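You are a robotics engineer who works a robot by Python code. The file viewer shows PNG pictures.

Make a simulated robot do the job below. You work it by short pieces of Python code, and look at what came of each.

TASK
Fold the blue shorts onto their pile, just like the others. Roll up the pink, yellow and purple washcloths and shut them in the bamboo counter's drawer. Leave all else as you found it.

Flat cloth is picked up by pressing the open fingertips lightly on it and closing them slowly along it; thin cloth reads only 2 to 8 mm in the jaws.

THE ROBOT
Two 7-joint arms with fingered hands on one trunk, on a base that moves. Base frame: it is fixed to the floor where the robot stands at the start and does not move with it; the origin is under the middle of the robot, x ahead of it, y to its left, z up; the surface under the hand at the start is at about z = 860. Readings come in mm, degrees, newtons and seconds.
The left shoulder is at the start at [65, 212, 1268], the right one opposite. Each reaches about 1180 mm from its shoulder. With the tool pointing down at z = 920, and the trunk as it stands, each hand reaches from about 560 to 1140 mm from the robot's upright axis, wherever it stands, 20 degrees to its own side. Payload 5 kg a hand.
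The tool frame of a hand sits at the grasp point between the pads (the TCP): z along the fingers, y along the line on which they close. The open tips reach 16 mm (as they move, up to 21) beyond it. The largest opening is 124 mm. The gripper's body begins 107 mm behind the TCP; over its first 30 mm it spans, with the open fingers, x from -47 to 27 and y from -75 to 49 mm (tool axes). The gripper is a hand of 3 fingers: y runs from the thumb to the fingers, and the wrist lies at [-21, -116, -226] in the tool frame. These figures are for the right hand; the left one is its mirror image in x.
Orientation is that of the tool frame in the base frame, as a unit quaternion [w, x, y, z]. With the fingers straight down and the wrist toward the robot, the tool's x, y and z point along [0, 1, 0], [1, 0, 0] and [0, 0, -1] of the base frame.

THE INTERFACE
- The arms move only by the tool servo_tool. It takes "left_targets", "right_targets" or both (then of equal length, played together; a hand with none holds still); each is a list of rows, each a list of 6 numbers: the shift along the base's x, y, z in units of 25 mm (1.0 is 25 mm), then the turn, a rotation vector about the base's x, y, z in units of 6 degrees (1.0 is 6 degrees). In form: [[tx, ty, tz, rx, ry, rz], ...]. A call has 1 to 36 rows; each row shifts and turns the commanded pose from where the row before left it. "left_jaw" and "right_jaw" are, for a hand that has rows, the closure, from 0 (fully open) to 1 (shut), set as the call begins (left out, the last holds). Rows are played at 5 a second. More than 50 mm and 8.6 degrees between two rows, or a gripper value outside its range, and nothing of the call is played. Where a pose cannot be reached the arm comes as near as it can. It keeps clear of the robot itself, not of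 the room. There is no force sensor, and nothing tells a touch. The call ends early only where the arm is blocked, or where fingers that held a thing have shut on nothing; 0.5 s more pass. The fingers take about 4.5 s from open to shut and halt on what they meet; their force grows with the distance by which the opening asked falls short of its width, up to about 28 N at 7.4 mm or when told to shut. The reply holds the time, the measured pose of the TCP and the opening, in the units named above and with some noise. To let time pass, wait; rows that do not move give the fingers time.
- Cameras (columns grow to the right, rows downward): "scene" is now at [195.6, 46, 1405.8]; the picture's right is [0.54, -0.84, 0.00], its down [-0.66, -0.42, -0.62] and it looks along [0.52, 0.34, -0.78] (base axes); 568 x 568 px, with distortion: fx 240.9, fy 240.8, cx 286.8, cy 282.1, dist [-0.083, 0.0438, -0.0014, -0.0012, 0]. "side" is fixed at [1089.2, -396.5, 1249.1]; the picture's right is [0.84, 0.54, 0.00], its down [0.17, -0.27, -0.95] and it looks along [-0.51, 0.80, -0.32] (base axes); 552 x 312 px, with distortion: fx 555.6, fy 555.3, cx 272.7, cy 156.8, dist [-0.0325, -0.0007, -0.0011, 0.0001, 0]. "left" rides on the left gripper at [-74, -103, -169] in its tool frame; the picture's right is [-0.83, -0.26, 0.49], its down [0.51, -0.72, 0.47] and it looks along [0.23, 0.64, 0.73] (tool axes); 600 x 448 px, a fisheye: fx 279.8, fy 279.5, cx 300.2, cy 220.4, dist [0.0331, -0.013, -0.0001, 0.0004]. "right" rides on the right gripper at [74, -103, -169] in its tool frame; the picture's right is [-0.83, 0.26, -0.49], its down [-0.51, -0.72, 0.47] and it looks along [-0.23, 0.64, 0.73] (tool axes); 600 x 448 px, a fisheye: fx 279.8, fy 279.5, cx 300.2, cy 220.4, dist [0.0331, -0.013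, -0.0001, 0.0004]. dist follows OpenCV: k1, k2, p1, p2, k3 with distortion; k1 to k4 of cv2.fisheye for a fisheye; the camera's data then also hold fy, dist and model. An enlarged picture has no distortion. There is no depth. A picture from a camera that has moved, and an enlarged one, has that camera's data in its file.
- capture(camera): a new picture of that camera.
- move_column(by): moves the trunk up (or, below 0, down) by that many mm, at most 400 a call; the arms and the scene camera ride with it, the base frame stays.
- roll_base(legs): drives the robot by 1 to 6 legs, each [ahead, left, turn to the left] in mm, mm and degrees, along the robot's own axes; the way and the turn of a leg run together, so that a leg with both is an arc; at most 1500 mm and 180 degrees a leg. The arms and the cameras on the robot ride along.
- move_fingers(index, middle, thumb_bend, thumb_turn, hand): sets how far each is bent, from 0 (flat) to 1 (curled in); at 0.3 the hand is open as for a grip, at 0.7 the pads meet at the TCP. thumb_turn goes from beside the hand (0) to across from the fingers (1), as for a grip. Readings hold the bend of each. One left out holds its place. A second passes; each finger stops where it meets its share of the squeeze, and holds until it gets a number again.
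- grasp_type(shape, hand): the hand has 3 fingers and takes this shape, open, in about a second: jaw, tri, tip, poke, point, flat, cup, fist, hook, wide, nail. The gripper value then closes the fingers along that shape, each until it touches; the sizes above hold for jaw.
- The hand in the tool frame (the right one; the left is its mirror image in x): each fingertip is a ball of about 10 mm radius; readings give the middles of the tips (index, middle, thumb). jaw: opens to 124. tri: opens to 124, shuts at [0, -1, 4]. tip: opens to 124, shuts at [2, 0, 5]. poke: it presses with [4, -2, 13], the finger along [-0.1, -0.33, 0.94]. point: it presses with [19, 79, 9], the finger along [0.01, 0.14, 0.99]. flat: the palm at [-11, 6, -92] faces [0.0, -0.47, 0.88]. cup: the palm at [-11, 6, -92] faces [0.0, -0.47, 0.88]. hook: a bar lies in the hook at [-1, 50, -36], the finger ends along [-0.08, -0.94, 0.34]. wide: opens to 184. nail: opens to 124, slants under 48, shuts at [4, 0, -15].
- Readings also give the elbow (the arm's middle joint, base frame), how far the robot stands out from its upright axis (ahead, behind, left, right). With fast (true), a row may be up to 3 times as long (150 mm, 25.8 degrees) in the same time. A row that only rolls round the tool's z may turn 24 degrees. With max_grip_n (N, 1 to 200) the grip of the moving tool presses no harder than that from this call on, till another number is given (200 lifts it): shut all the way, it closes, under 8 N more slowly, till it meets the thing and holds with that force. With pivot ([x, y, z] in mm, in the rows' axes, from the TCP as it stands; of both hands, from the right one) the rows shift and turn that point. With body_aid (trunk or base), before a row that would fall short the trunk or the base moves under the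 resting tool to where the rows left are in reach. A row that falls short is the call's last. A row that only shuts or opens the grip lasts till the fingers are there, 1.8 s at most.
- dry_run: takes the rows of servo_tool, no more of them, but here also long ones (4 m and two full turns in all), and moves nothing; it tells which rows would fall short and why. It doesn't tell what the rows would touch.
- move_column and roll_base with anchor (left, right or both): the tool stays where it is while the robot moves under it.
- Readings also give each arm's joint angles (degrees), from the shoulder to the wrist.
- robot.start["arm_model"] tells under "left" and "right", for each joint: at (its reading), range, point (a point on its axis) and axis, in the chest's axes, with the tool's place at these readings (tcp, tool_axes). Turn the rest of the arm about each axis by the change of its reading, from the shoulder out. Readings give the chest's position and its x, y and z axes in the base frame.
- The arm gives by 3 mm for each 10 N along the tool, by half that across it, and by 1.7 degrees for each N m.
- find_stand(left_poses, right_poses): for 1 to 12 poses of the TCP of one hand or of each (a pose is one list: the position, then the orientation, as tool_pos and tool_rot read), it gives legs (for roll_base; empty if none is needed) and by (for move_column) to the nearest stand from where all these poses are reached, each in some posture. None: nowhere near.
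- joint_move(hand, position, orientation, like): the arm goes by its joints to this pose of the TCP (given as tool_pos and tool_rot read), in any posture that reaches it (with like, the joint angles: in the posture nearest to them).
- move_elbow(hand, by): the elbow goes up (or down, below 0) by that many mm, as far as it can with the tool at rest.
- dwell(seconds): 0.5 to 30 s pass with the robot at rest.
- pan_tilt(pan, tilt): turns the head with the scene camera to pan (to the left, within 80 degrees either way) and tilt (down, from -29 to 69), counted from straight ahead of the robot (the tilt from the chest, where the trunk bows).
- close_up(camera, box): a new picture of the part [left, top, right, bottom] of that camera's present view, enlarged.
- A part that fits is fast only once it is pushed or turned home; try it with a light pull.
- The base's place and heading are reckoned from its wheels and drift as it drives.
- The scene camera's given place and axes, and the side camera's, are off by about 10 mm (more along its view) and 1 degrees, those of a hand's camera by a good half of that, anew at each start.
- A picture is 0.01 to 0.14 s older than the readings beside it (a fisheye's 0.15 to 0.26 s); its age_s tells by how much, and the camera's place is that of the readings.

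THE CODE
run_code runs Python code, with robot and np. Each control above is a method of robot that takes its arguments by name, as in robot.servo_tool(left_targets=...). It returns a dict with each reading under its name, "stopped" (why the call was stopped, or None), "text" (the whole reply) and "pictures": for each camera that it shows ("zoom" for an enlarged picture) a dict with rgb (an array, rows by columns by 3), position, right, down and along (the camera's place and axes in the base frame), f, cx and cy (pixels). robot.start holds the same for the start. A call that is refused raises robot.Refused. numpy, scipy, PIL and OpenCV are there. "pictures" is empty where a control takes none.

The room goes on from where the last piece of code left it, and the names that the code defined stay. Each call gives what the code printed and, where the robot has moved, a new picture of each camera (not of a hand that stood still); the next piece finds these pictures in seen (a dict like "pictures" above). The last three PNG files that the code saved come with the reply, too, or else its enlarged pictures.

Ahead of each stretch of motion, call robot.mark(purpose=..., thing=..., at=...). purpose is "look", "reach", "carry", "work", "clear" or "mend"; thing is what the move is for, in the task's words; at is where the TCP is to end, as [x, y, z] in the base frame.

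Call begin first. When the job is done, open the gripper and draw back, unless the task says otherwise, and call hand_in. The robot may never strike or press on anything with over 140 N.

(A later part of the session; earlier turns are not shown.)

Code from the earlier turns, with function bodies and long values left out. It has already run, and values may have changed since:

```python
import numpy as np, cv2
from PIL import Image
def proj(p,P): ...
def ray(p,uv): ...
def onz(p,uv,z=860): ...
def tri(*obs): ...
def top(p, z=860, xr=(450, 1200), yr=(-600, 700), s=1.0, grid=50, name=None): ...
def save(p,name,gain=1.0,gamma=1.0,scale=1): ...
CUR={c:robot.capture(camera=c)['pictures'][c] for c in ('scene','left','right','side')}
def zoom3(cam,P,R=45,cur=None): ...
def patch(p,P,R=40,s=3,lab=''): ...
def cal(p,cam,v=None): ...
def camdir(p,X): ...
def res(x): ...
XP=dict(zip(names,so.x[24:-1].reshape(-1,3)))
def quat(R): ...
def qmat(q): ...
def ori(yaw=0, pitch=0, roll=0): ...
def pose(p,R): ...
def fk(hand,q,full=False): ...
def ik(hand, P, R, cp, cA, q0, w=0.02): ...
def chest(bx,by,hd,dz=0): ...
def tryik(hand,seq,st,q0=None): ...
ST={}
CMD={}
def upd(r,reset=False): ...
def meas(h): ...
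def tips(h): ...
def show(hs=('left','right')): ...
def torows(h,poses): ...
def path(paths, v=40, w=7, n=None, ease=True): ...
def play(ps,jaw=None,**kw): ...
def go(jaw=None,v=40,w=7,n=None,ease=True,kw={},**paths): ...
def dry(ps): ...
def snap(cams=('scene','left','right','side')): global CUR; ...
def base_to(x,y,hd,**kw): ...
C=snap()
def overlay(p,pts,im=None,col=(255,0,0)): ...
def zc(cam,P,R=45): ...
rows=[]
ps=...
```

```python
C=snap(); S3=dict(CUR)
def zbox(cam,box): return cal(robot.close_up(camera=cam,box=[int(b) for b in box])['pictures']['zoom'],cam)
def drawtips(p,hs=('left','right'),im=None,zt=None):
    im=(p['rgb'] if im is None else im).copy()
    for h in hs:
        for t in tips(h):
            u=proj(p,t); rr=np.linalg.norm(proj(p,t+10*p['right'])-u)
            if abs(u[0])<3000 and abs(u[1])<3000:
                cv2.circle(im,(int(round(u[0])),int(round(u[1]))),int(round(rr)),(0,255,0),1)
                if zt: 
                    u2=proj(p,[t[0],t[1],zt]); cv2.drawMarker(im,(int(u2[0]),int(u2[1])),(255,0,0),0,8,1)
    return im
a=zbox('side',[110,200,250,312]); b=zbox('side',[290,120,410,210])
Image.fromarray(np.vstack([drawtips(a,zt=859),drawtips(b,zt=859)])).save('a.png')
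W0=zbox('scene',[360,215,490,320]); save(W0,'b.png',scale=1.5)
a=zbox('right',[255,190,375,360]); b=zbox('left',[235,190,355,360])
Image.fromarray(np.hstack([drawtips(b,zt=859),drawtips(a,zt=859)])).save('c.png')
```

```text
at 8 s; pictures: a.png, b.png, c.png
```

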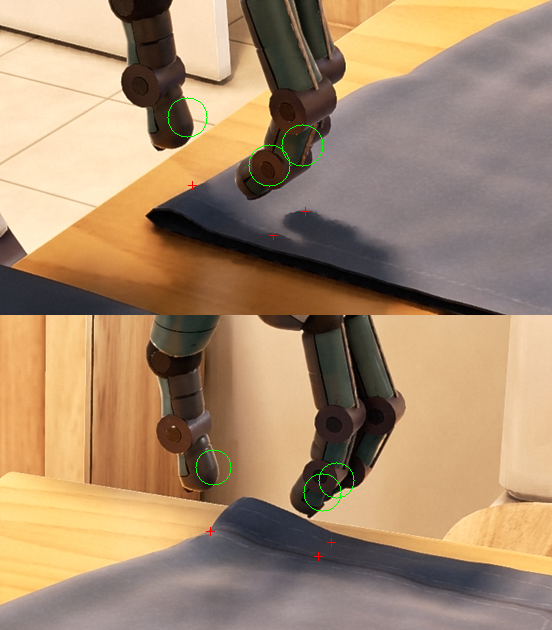

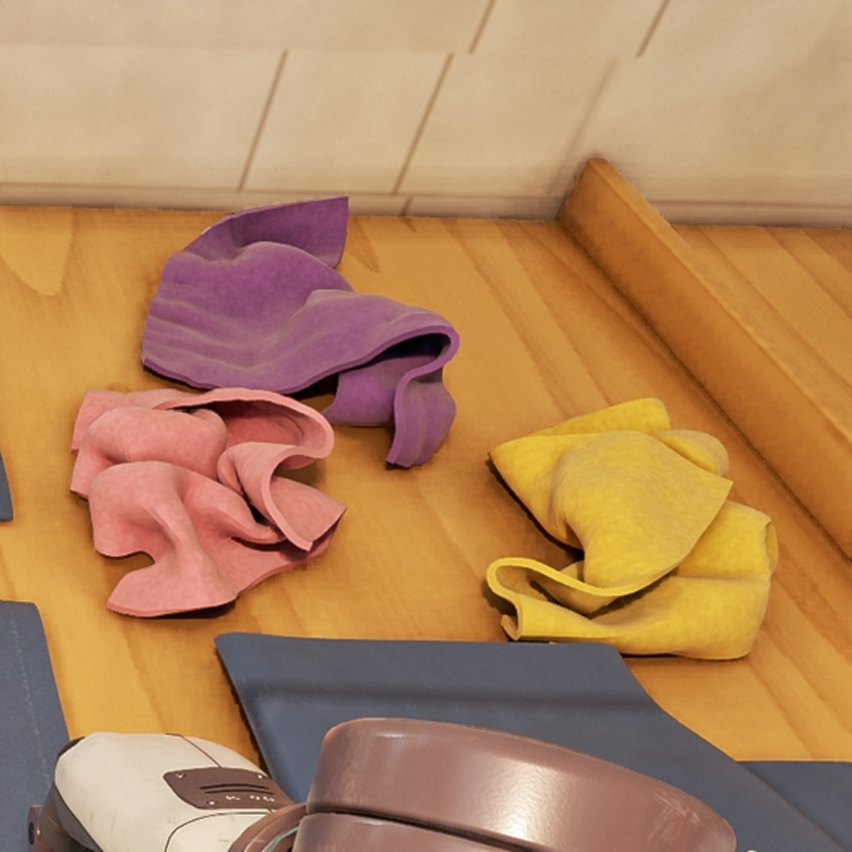

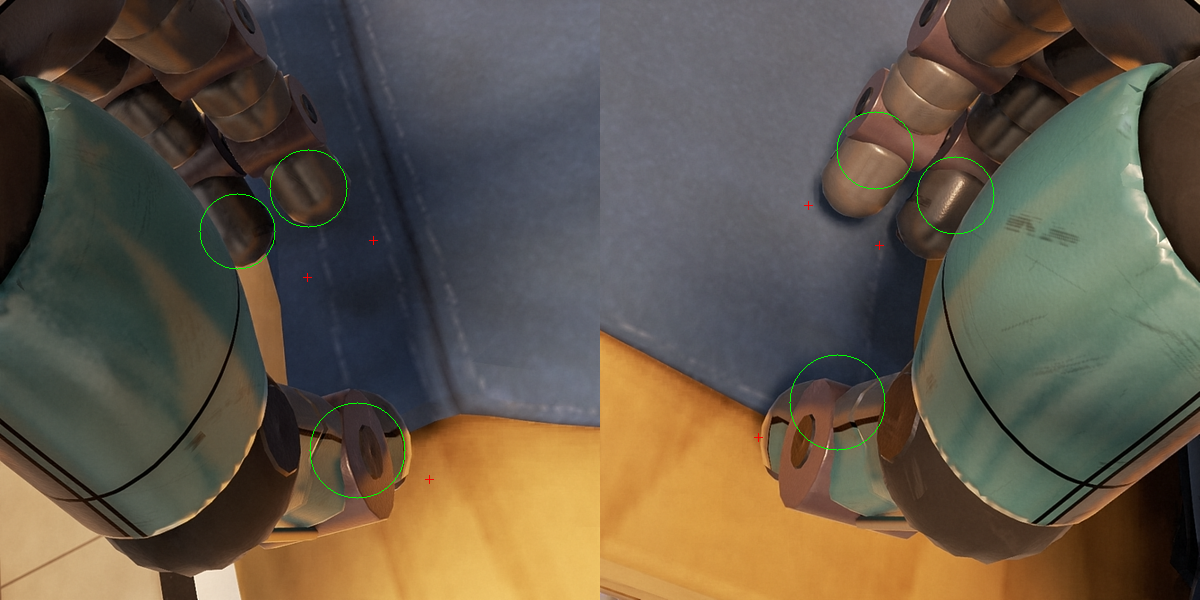

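```python
robot.mark(purpose='reach',thing='blue shorts: near waist corner and near hem corner',at=[603,81,878])
go(left=[([664,512,878],None)],right=[([603,81,878],None)],v=12)
show()
C=snap()
a=zbox('side',[110,200,250,312]); b=zbox('side',[290,130,410,220])
Image.fromarray(np.vstack([drawtips(a,zt=859),drawtips(b,zt=859)])).save('a.png')
a2=zbox('right',[255,190,375,360]); b2=zbox('left',[235,190,355,360])
Image.fromarray(np.hstack([b2['rgb'],a2['rgb']])).save('c.png')
```

```text
t 9.0 stopped None base [50.5, 186.2, 7.2] chest [95.3, 192.2, 1275.5]
left [664.2 513.  878.4] err [0.2 1.  0.4] rot err [-0.25  0.07 -0.11] open 44.1 bend [0.56, 0.56, 0.56, 1.0] 
   tips [[-8.9, 30.3, 5.0], [15.0, 32.2, 5.0], [0.2, -33.7, 3.9]] world [[695.3, 507.8, 873.4], [694.4, 531.7, 873.3], [630.7, 509.1, 874.6]] 
   q [44.8, 44.5, -24.8, 123.3, 29.4, -85.2, 39.6] elbow [197.9, 744.9, 948.2]
right [603.7  82.3 880.2] err [0.7 1.3 2.2] rot err [-0.07 -0.41  0.32] open 44.5 bend [0.56, 0.56, 0.56, 1.0] 
   tips [[8.3, 30.8, 4.7], [-14.3, 32.2, 4.0], [0.0, -32.9, 4.0]] world [[634.0, 92.4, 875.7], [636.7, 69.9, 876.4], [570.9, 80.4, 876.0]] 
   q [67.2, 57.8, -64.5, 139.0, 25.8, -88.1, 76.1] elbow [388.2, -375.1, 1069.0]
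at 9 s; pictures: scene, right, left, side, a.png, c.png
```

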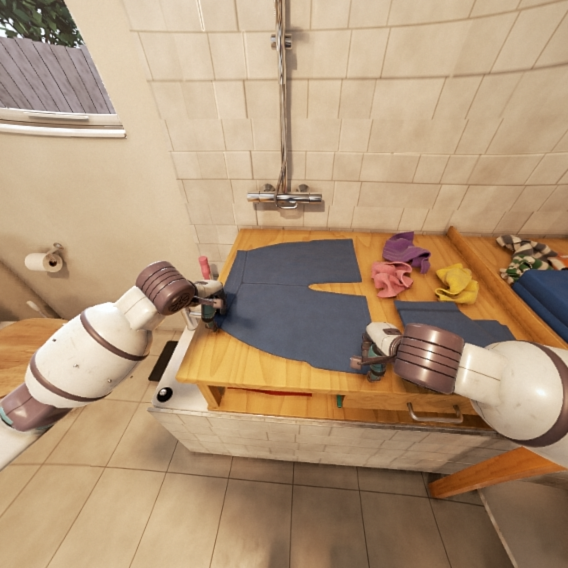

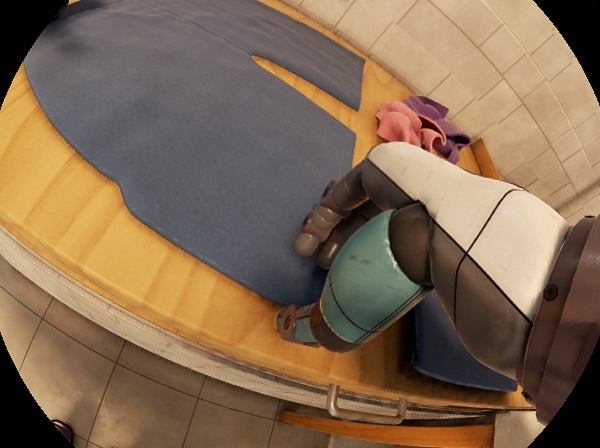

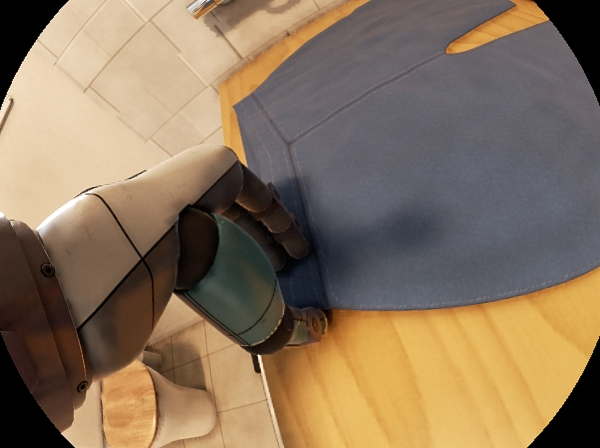

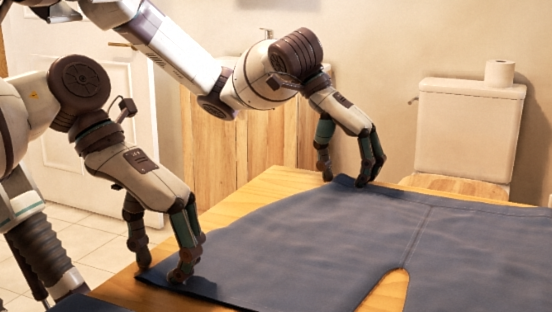

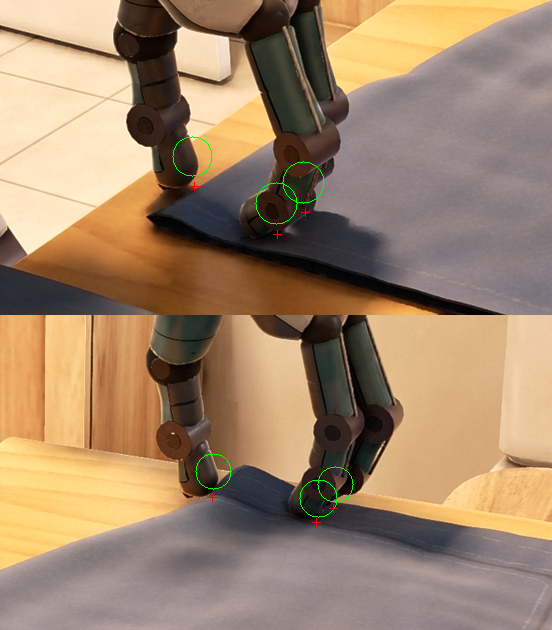

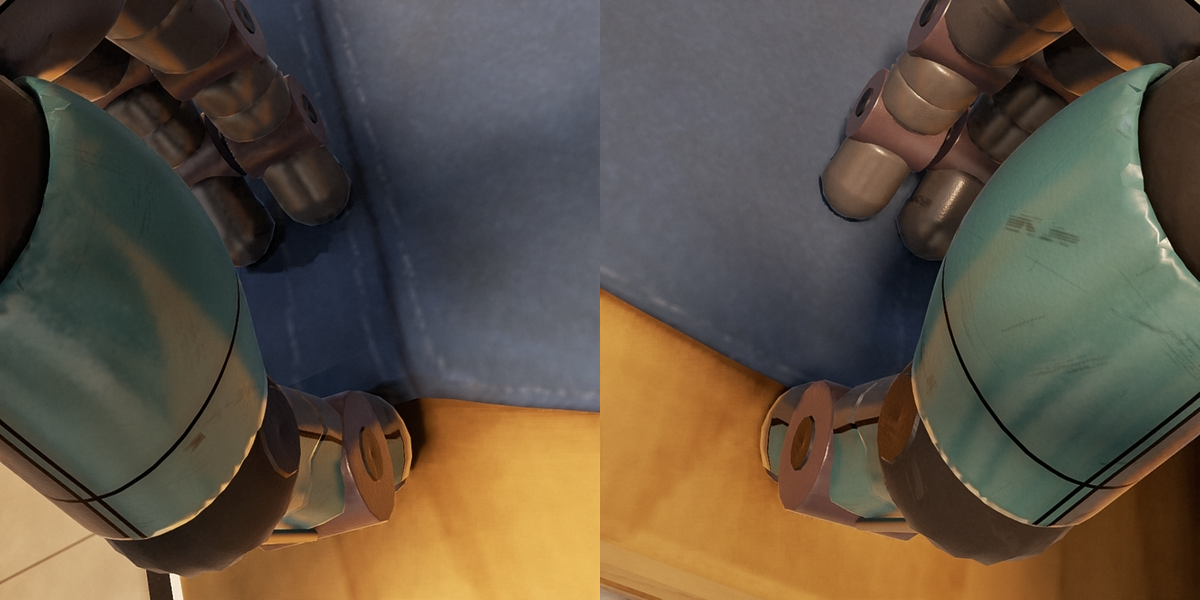

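```python
robot.mark(purpose='work',thing='blue shorts: pinch the near corners',at=[619,82,877])
ps={}
for h,yaw,z in(('left',7,876),('right',3,877)):
    P=CMD[h][0].copy(); d=np.array([np.cos(np.radians(yaw)),np.sin(np.radians(yaw)),0]); P[2]=z
    ps[h]=[(P+d*min(16,2.6*(i+1)),ori(yaw,3)) for i in range(10)]
play(ps,jaw=dict(left=1,right=1))
show()
def sidez(box): return zbox('side',box)['rgb']
def handz(box=[255,190,375,360]):
    a2=zbox('right',box); b2=zbox('left',[600-box[2]+10,box[1],600-box[0]+10,box[3]]); return np.hstack([b2['rgb'],a2['rgb']])
C=snap()
Image.fromarray(np.vstack([sidez([110,200,250,312]),sidez([290,130,410,220])])).save('a.png')
Image.fromarray(handz()).save('c.png')
```

```text
t 11.5 stopped None base [50.5, 186.2, 7.2] chest [94.8, 192.2, 1275.4]
left [679.1 515.2 876.7] err [-0.78  1.25  0.7 ] rot err [ 0.05  0.16 -0.1 ] open 0.0 bend [0.7, 0.71, 0.67, 1.0] 
   tips [[-9.5, 1.7, 4.0], [15.3, 3.5, 3.9], [0.1, -17.6, 3.7]] world [[682.1, 506.0, 872.8], [680.9, 530.8, 873.0], [661.8, 513.2, 872.1]] 
   q [44.6, 44.0, -25.1, 122.3, 26.8, -82.3, 39.2] elbow [199.0, 741.9, 944.0]
right [617.9  83.6 881.4] err [-1.08  1.76  4.4 ] rot err [-0.09  0.4   0.08] open 0.0 bend [0.7, 0.71, 0.7, 1.0] 
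   tips [[8.4, 4.2, 4.7], [-15.2, 3.8, 6.2], [0.1, -16.1, 4.8]] world [[621.9, 92.2, 876.9], [622.8, 68.6, 875.4], [602.1, 82.8, 875.9]] 
   q [67.0, 57.4, -64.3, 138.1, 23.5, -87.2, 75.9] elbow [389.0, -373.0, 1066.1]
at 12 s; pictures: scene, right, left, side, a.png, c.png
```

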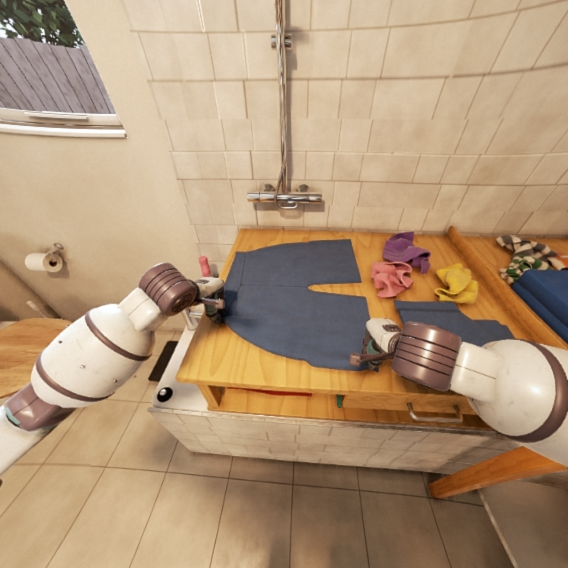

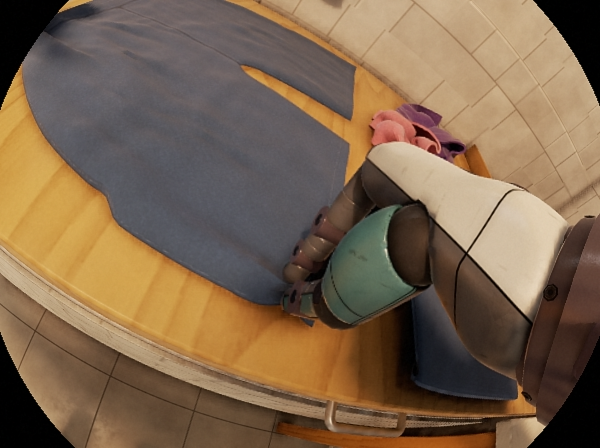

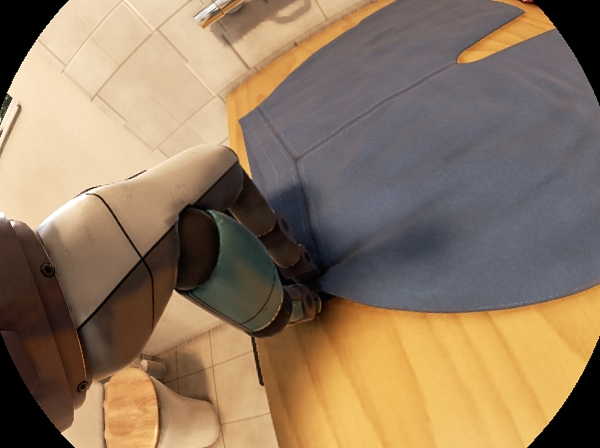

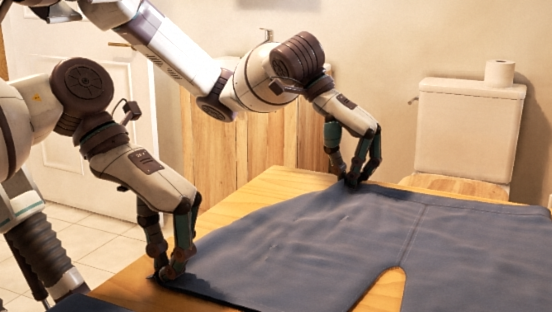

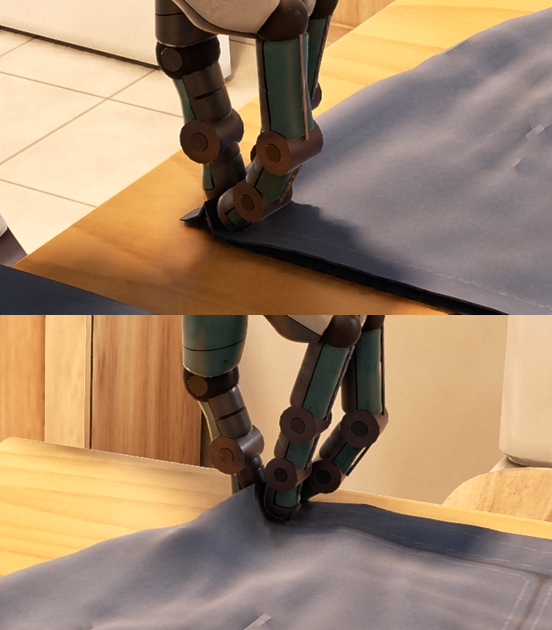

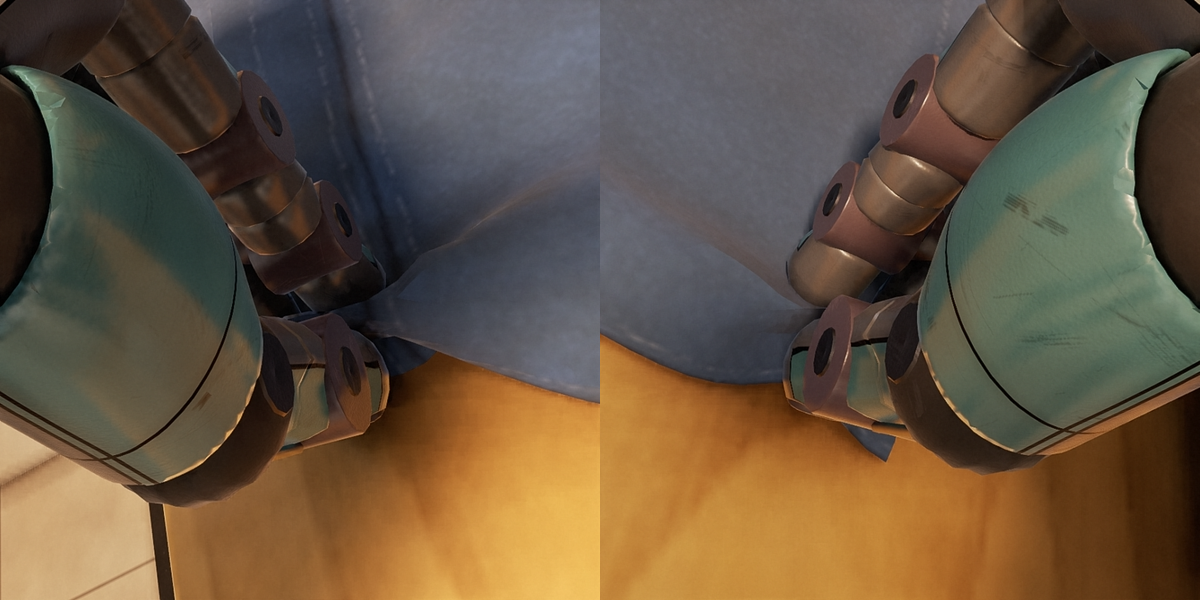

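```python
ax=np.radians(7.4); NX=np.array([np.cos(ax),np.sin(ax),0]); NY=np.array([-np.sin(ax),np.cos(ax),0])
AX0=np.array([888.,87,0])
F1={}
for h in('left','right'):
    P=CMD[h][0].copy(); P[2]=0; R=-(P-AX0)@NX; F1[h]=(P+R*NX,R); print(h,F1[h])
def f1(h,u,zend=0):
    c,R=F1[h]; Rm={'left':143,'right':258}[h]
    Ru=R if u<0 else Rm
    P=c+NX*Ru*u; P[2]=880+0.9*Rm*(1-abs(u)**1.5)+(zend*u if u>0 else 0)
    yaw={'left':7,'right':8.5+5.5*u}[h]; pitch={'left':3,'right':3+(5*u if u>0 else 0)}[h]
    return P,ori(yaw,pitch)
us=[-0.93,-0.8,-0.6,-0.4,-0.2]
ps=path({h:[f1(h,u) for u in us] for h in F1},v=28)
dry(ps)
robot.mark(purpose='work',thing='fold the blue shorts leg on leg',at=[float(v) for v in ps['right'][-1][0]])
play(ps); show()
```

```text
left (array([830.02, 533.45,   0.  ]), np.float64(151.39660173706176))
right (array([884.2 , 116.28,   0.  ]), np.float64(267.44621082301546))
every row is in reach
left fingertips at the last pose, as now bent (base frame): [[804.0, 522.0, 992.0], [802.0, 546.0, 993.0], [784.0, 528.0, 992.0]]
right fingertips at the last pose, as now bent (base frame): [[834.0, 119.0, 1086.0], [837.0, 96.0, 1085.0], [817.0, 108.0, 1085.0]]
t 14.7 stopped None base [50.5, 186.2, 7.2] chest [95.7, 192.2, 1276.7]
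left [800.1 530.3 997.1] err [ 0.11  0.75 -0.09] rot err [-0.34 -0.11  0.05] open 0.0 bend [0.7, 0.72, 0.67, 1.0] 
   tips [[-8.9, 3.4, 5.2], [15.2, 1.8, 3.2], [0.5, -15.6, 4.5]] world [[804.8, 521.9, 992.1], [800.2, 545.6, 993.9], [784.8, 528.9, 991.8]] 
   q [65.1, 36.9, -26.4, 108.0, 32.9, -89.7, 31.7] elbow [331.1, 710.9, 990.9]
right [ 831.6  110.5 1091.7] err [0.45 1.11 0.27] rot err [-0.22  0.39  0.22] open 0.0 bend [0.7, 0.72, 0.7, 1.0] 
   tips [[8.6, 1.0, 5.0], [-16.8, -0.6, 4.2], [-1.0, -12.2, 3.9]] world [[831.7, 119.2, 1086.7], [833.4, 93.8, 1087.5], [819.8, 107.9, 1087.3]] 
   q [91.6, 44.9, -54.8, 111.4, 47.6, -89.9, 52.3] elbow [515.0, -289.0, 1146.9]
at 15 s; pictures: scene, right, left, side
```

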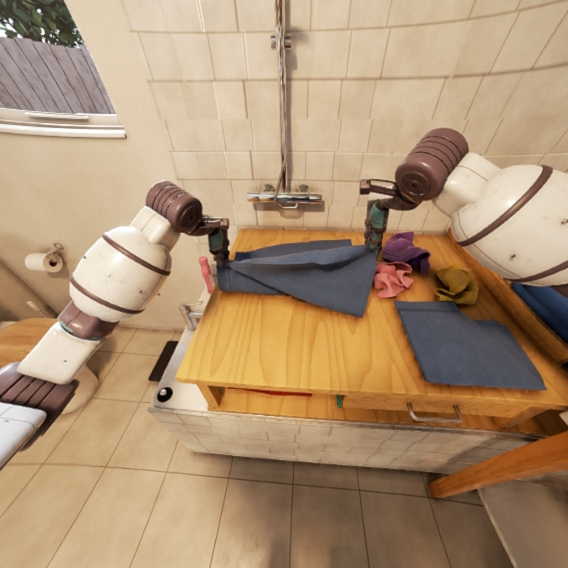

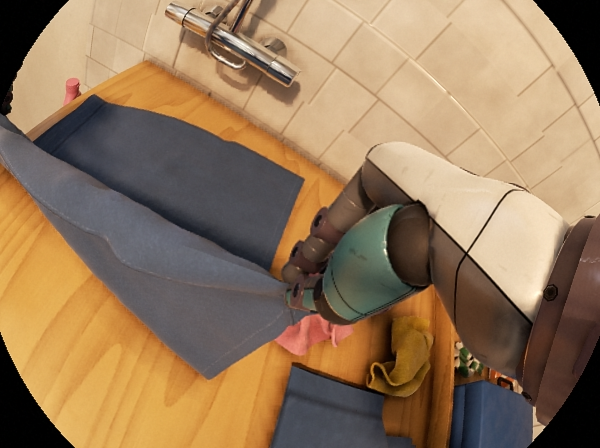

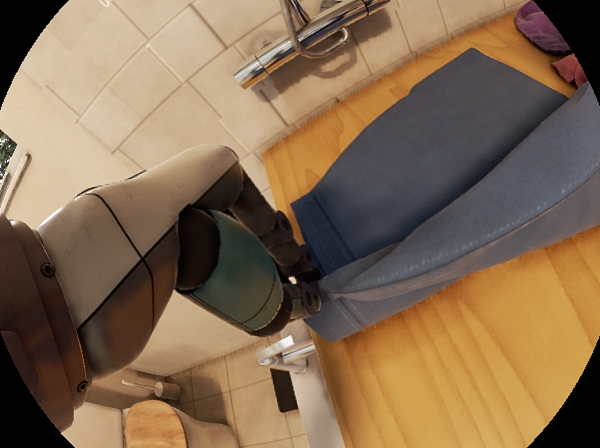

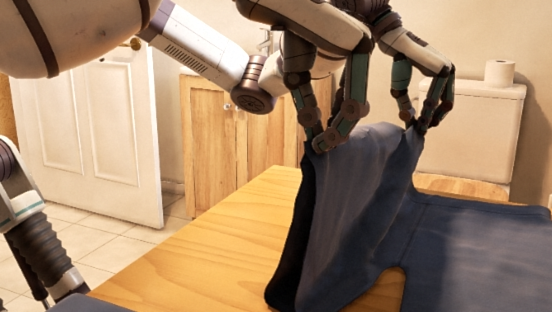

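```python
def f1b(h,u,dz=0):
    P,R=f1(h,u); P[2]+=dz; return P,R
ps=path(dict(left=[f1b('left',u) for u in(0,0.2,0.4,0.6,0.8)],right=[f1b('right',u,d) for u,d in((0,12),(0.2,20),(0.4,14),(0.6,8),(0.8,4))]),v=28)
dry(ps)
robot.mark(purpose='work',thing='fold the blue shorts leg on leg',at=[float(v) for v in ps['right'][-1][0]])
play(ps); show()
C=snap()
def topz(cam,xr,yr,z=862,s=1.5,name=None,grid=50,nt=1):
    # sharp top view from close-ups
    out=None; p=CUR[cam]; H,W=p['rgb'].shape[:2]
    U=proj(p,np.array([[x,y,z] for x in np.linspace(*xr,5) for y in np.linspace(*yr,5)],float))
    U=U[U[:,0]>-5000]
    l,t=np.maximum(np.floor(U.min(0))-3,0); r_,b=np.minimum(np.ceil(U.max(0))+3,[W,H])
    zz=zbox(cam,[l,t,r_,b]); return top(zz,z=z,xr=xr,yr=yr,s=s,name=name,grid=grid)
topz('scene',(700,1300),(-50,680),name='a.png');
```

```text
every row is in reach
left fingertips at the last pose, as now bent (base frame): [[948.0, 540.0, 912.0], [944.0, 564.0, 913.0], [928.0, 547.0, 912.0]]
right fingertips at the last pose, as now bent (base frame): [[1089.0, 153.0, 945.0], [1093.0, 127.0, 946.0], [1078.0, 140.0, 945.0]]
t 18.4 stopped None base [50.5, 186.2, 7.2] chest [95.6, 192.2, 1275.7]
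left [944.1 549.6 916.3] err [ 0.64  1.42 -0.31] rot err [-0.25 -0.18  0.05] open 0.0 bend [0.7, 0.72, 0.67, 1.0] 
   tips [[-8.9, 3.4, 5.2], [15.2, 1.8, 3.2], [0.5, -15.6, 4.5]] world [[948.8, 541.2, 911.3], [944.2, 564.9, 913.1], [928.8, 548.2, 910.9]] 
   q [72.8, 27.7, -31.6, 79.5, 29.1, -73.6, 22.9] elbow [403.0, 651.0, 1002.0]
right [1088.7  144.6  950.5] err [-0.18  1.73  0.45] rot err [-0.25  0.2   0.18] open 0.0 bend [0.7, 0.72, 0.7, 1.0] 
   tips [[8.6, 1.0, 5.0], [-16.8, -0.6, 4.2], [-1.0, -12.2, 3.9]] world [[1088.3, 153.3, 945.6], [1092.4, 128.2, 946.3], [1077.6, 141.0, 945.2]] 
   q [92.7, 25.0, -58.9, 60.9, 43.7, -57.6, 26.6] elbow [579.1, -137.1, 1117.0]
at 19 s; pictures: scene, right, left, side, a.png
```

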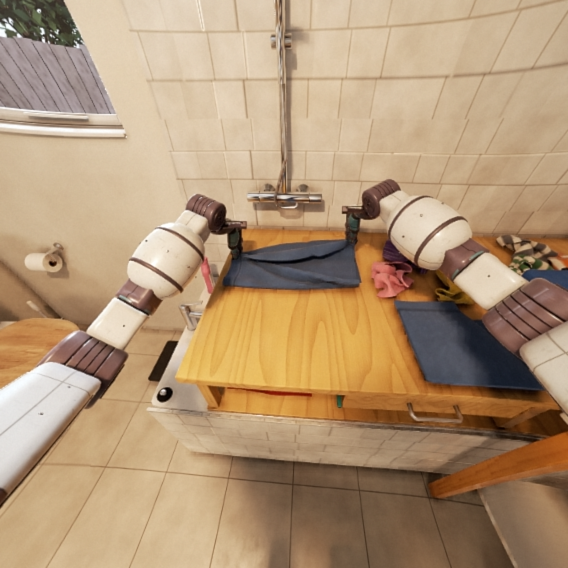

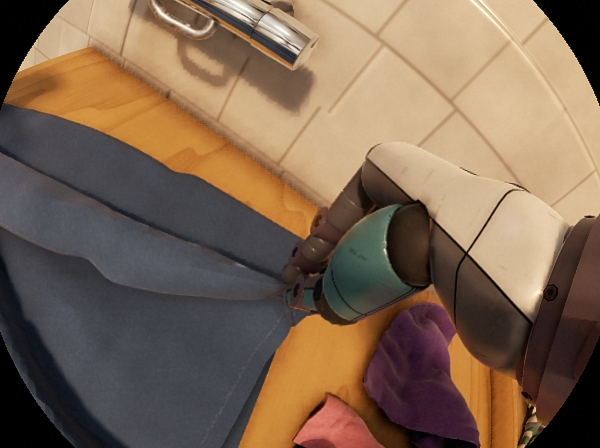

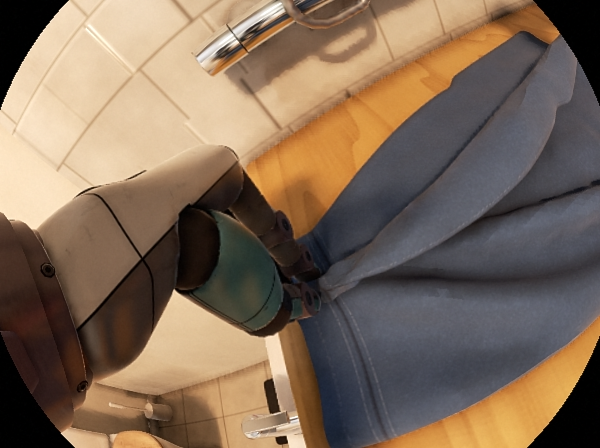

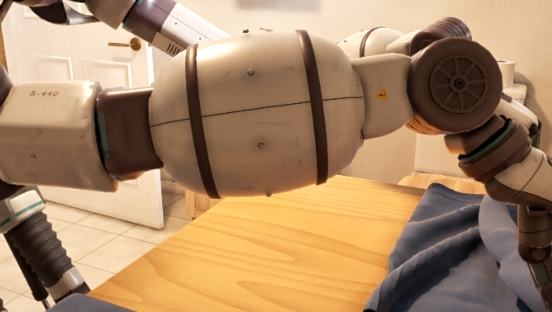

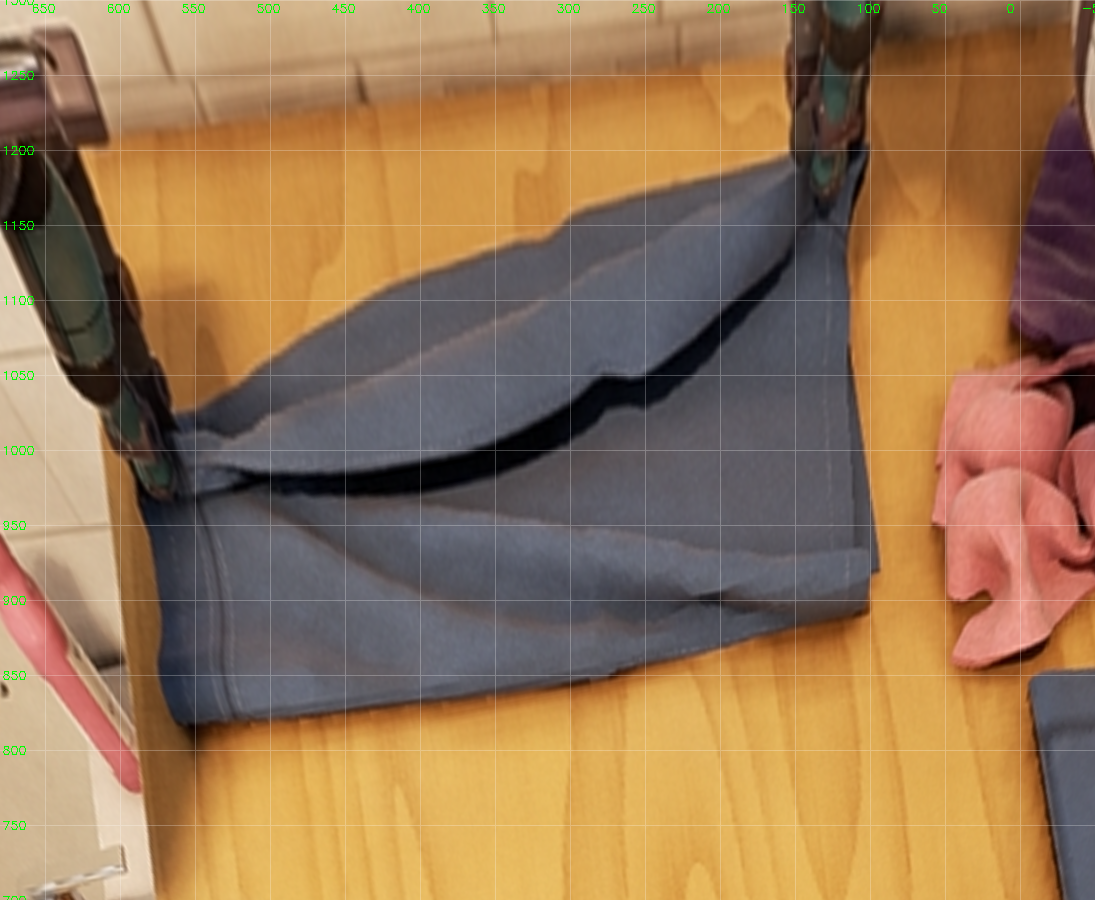

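```python
ps=path(dict(left=[([965,550,902],ori(7,-12)),([974,551,893],ori(7,-28))],right=[([1122,144,918],ori(14,2)),([1140,146,892],ori(14,-3))]),v=18,w=6)
r=dry(ps)
if 'every row' in r['text']:
    robot.mark(purpose='work',thing='fold the blue shorts leg on leg',at=[1140,146,892])
    play(ps); show()
    C=snap(); topz('scene',(700,1300),(-50,680),name='a.png');
```

```text
every row is in reach
left fingertips at the last pose, as now bent (base frame): [[976.0, 543.0, 887.0], [973.0, 567.0, 889.0], [958.0, 550.0, 897.0]]
right fingertips at the last pose, as now bent (base frame): [[1139.0, 156.0, 887.0], [1144.0, 130.0, 888.0], [1128.0, 143.0, 889.0]]
t 20.6 stopped None base [50.4, 186.2, 7.2] chest [95.7, 192.2, 1276.7]
left [974.3 552.3 893.4] err [0.3 1.3 0.4] rot err [-0.   -0.05  0.02] open 0.0 bend [0.7, 0.72, 0.67, 1.0] 
   tips [[-8.9, 3.4, 5.2], [15.0, 0.5, 3.0], [0.5, -15.6, 4.5]] world [[975.9, 543.5, 887.2], [971.5, 567.1, 890.5], [958.5, 550.9, 896.7]] 
   q [96.4, 11.4, -35.7, 27.0, 36.5, -84.5, 4.8] elbow [534.0, 534.1, 1149.1]
right [1138.9  148.1  891.6] err [-1.1  2.1 -0.4] rot err [-0.05  0.01 -0.19] open 0.0 bend [0.7, 0.72, 0.7, 1.0] 
   tips [[8.4, 3.7, 4.5], [-16.8, -0.6, 4.2], [-1.3, -10.7, 3.6]] world [[1140.3, 157.1, 886.9], [1142.1, 131.6, 887.4], [1128.7, 144.2, 888.6]] 
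   q [103.3, 2.7, -55.2, 7.9, 56.8, -49.3, -3.9] elbow [608.9, 48.9, 1194.9]
at 21 s; pictures: scene, right, left, side, a.png
```

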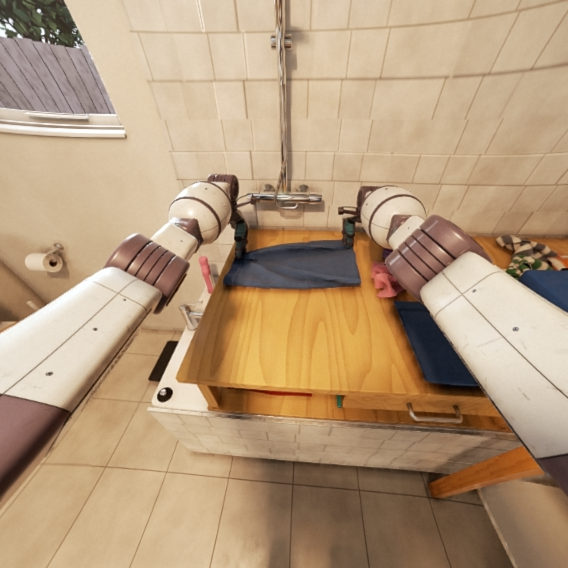

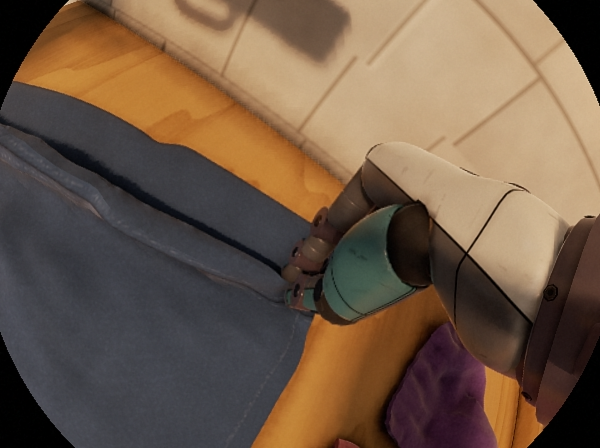

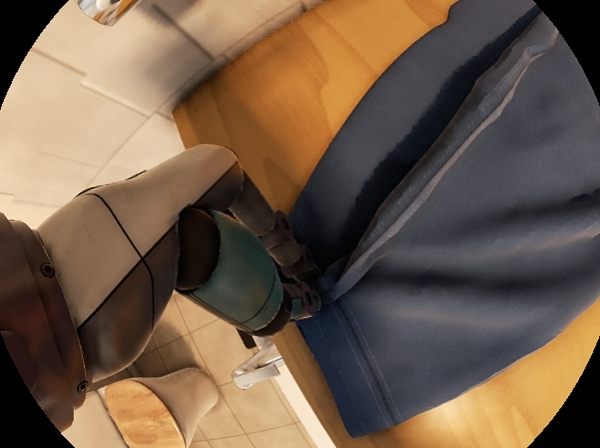

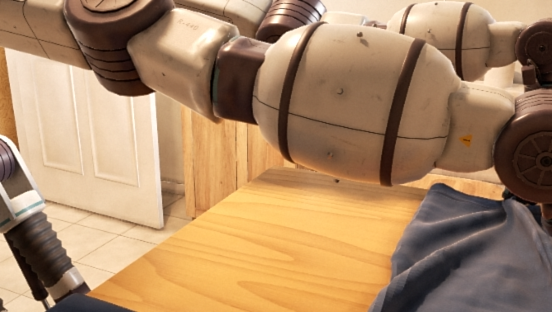

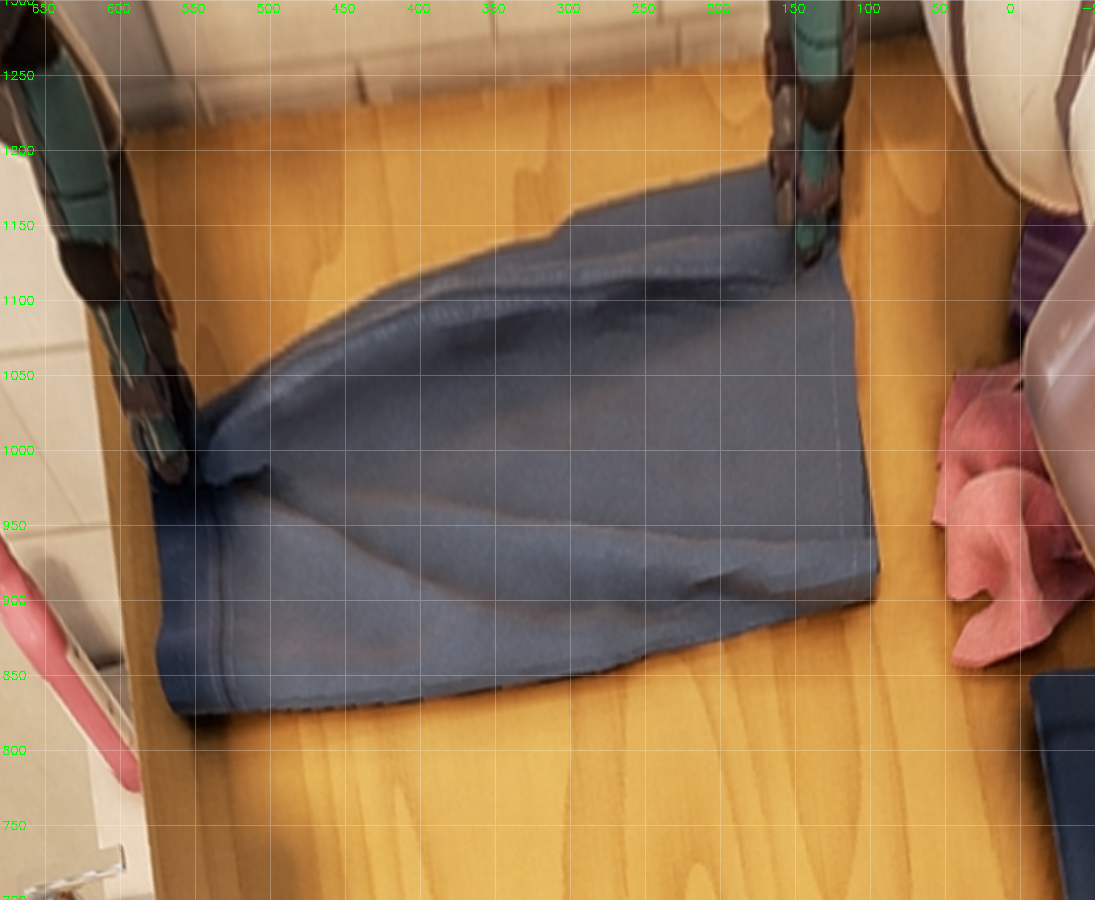

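```python
robot.mark(purpose='work',thing='fold the blue shorts leg on leg',at=[1162,149,893])
go(left=[([984,553,894],ori(7,-23))],right=[([1162,149,893],ori(14,6))],v=10,w=4)
robot.mark(purpose='clear',thing='blue shorts',at=[1150,150,985])
ps=path(dict(left=[([992,554,896],ori(7,-20)),([1010,556,908],ori(7,-12)),([1020,557,935],ori(7,-5)),([990,556,990],ori(7,0))],
             right=[([1168,150,895],ori(14,9)),([1183,153,905],ori(14,16)),([1190,155,930],ori(14,18)),([1150,150,985],ori(14,12))]),v=9,w=3.5)
r=dry(ps)
play(ps,jaw=dict(left=0.7,right=0.72)); show()
C=snap(); topz('scene',(700,1300),(-50,680),name='a.png');
```

```text
every row is in reach
left fingertips at the last pose, as now bent (base frame): [[994.0, 548.0, 985.0], [989.0, 572.0, 987.0], [974.0, 555.0, 986.0]]
right fingertips at the last pose, as now bent (base frame): [[1151.0, 160.0, 980.0], [1155.0, 134.0, 981.0], [1140.0, 147.0, 979.0]]
t 25.9 stopped None base [50.5, 186.2, 7.2] chest [95.8, 192.1, 1276.5]
left [990.4 557.9 989.4] err [ 0.4  1.9 -0.6] rot err [-0.09  0.08  0.22] open 37.2 bend [0.58, 0.58, 0.58, 1.0] 
   tips [[-7.8, 28.8, 5.4], [14.4, 28.9, 4.6], [0.1, -28.7, 3.9]] world [[1019.9, 553.8, 984.0], [1017.3, 575.8, 984.7], [961.9, 554.4, 985.5]] 
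   q [84.0, 24.2, -33.1, 68.0, 32.5, -77.9, 18.5] elbow [460.8, 630.0, 1068.0]
right [1150.   151.2  984.9] err [ 0.   1.2 -0.1] rot err [-0.23 -0.05 -0.14] open 35.0 bend [0.59, 0.59, 0.59, 1.0] 
   tips [[8.2, 27.4, 5.0], [-14.6, 26.8, 5.6], [-0.5, -28.7, 3.7]] world [[1175.1, 165.8, 985.7], [1180.1, 143.6, 985.1], [1123.6, 144.1, 975.3]] 
   q [97.8, 19.9, -60.2, 47.6, 46.9, -49.1, 20.1] elbow [599.0, -94.0, 1151.9]
at 26 s; pictures: scene, right, left, side, a.png
```

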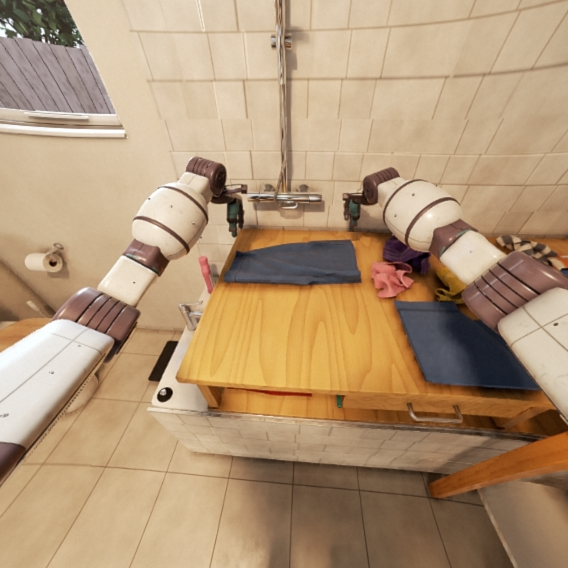

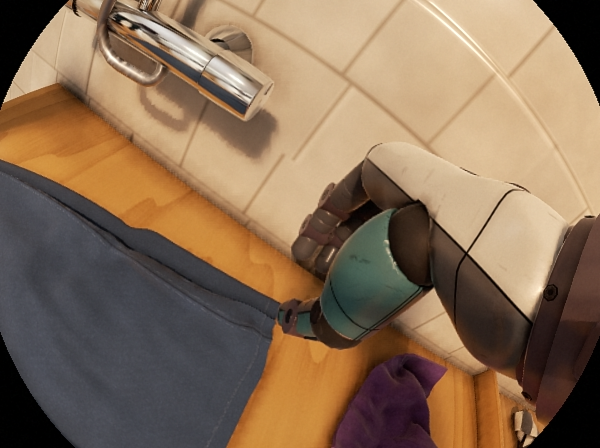

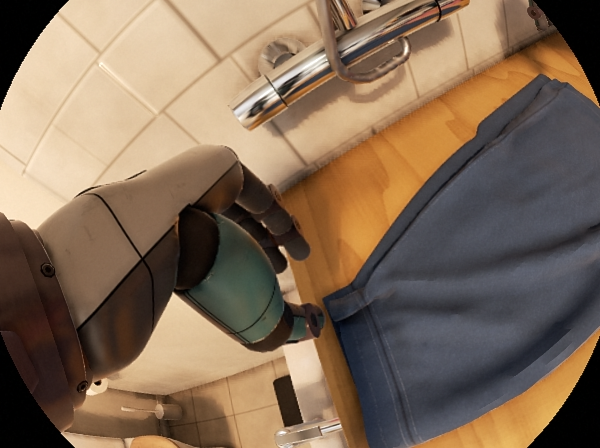

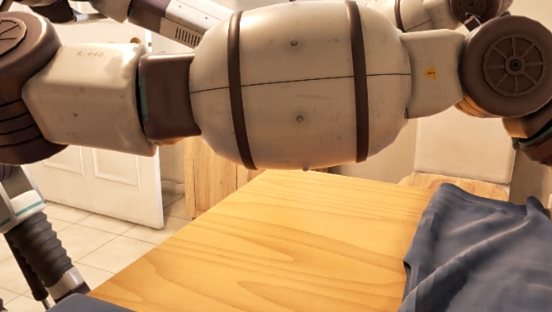

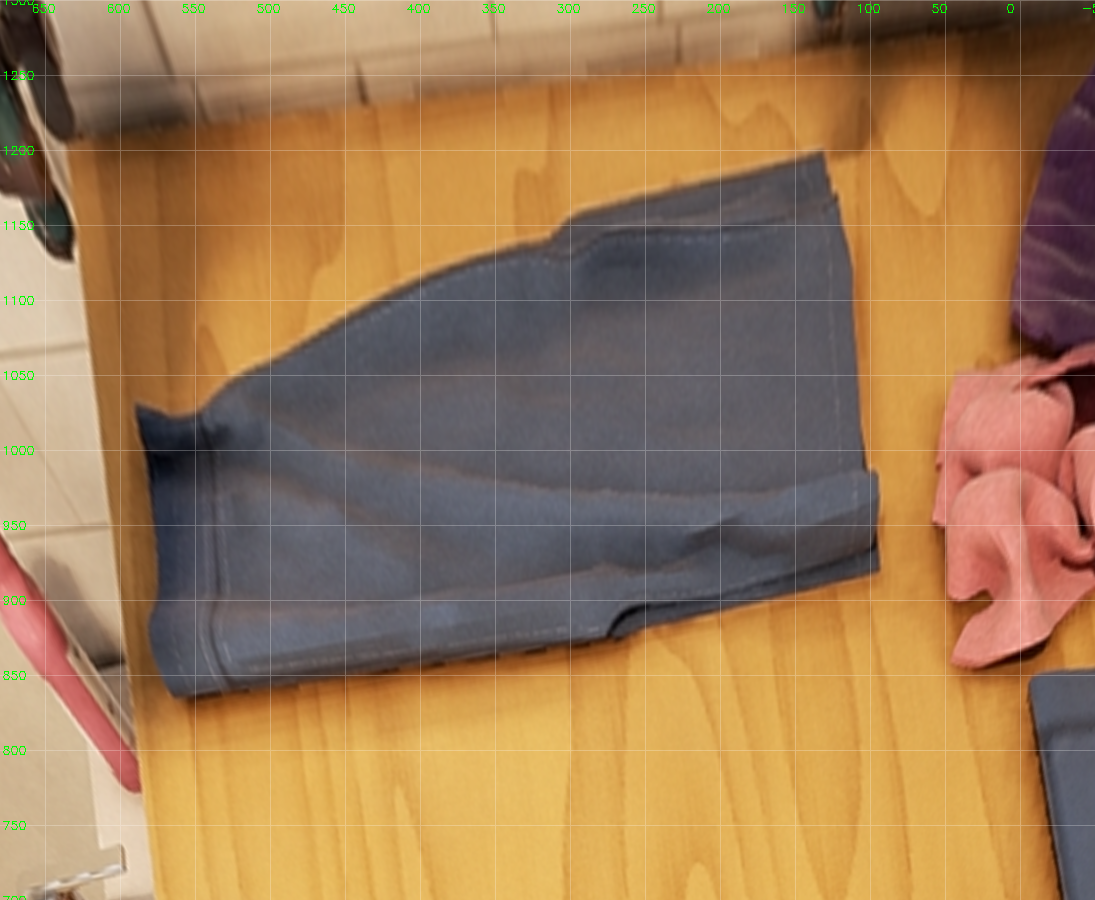

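```python
a=zbox('right',[90,200,310,448]); save(a,'a.png',gamma=0.65,scale=1.4)
b=zbox('scene',[290,230,375,295]); save(b,'b.png',gamma=0.65,scale=1.4)
c=zbox('side',[385,170,552,312]); d=zbox('left',[305,250,445,448]); 
save(np.hstack([cv2.resize(c['rgb'],(1062,600)),d['rgb']]),'c.png',gamma=0.65)
```

```text
at 26 s; pictures: a.png, b.png, c.png
```

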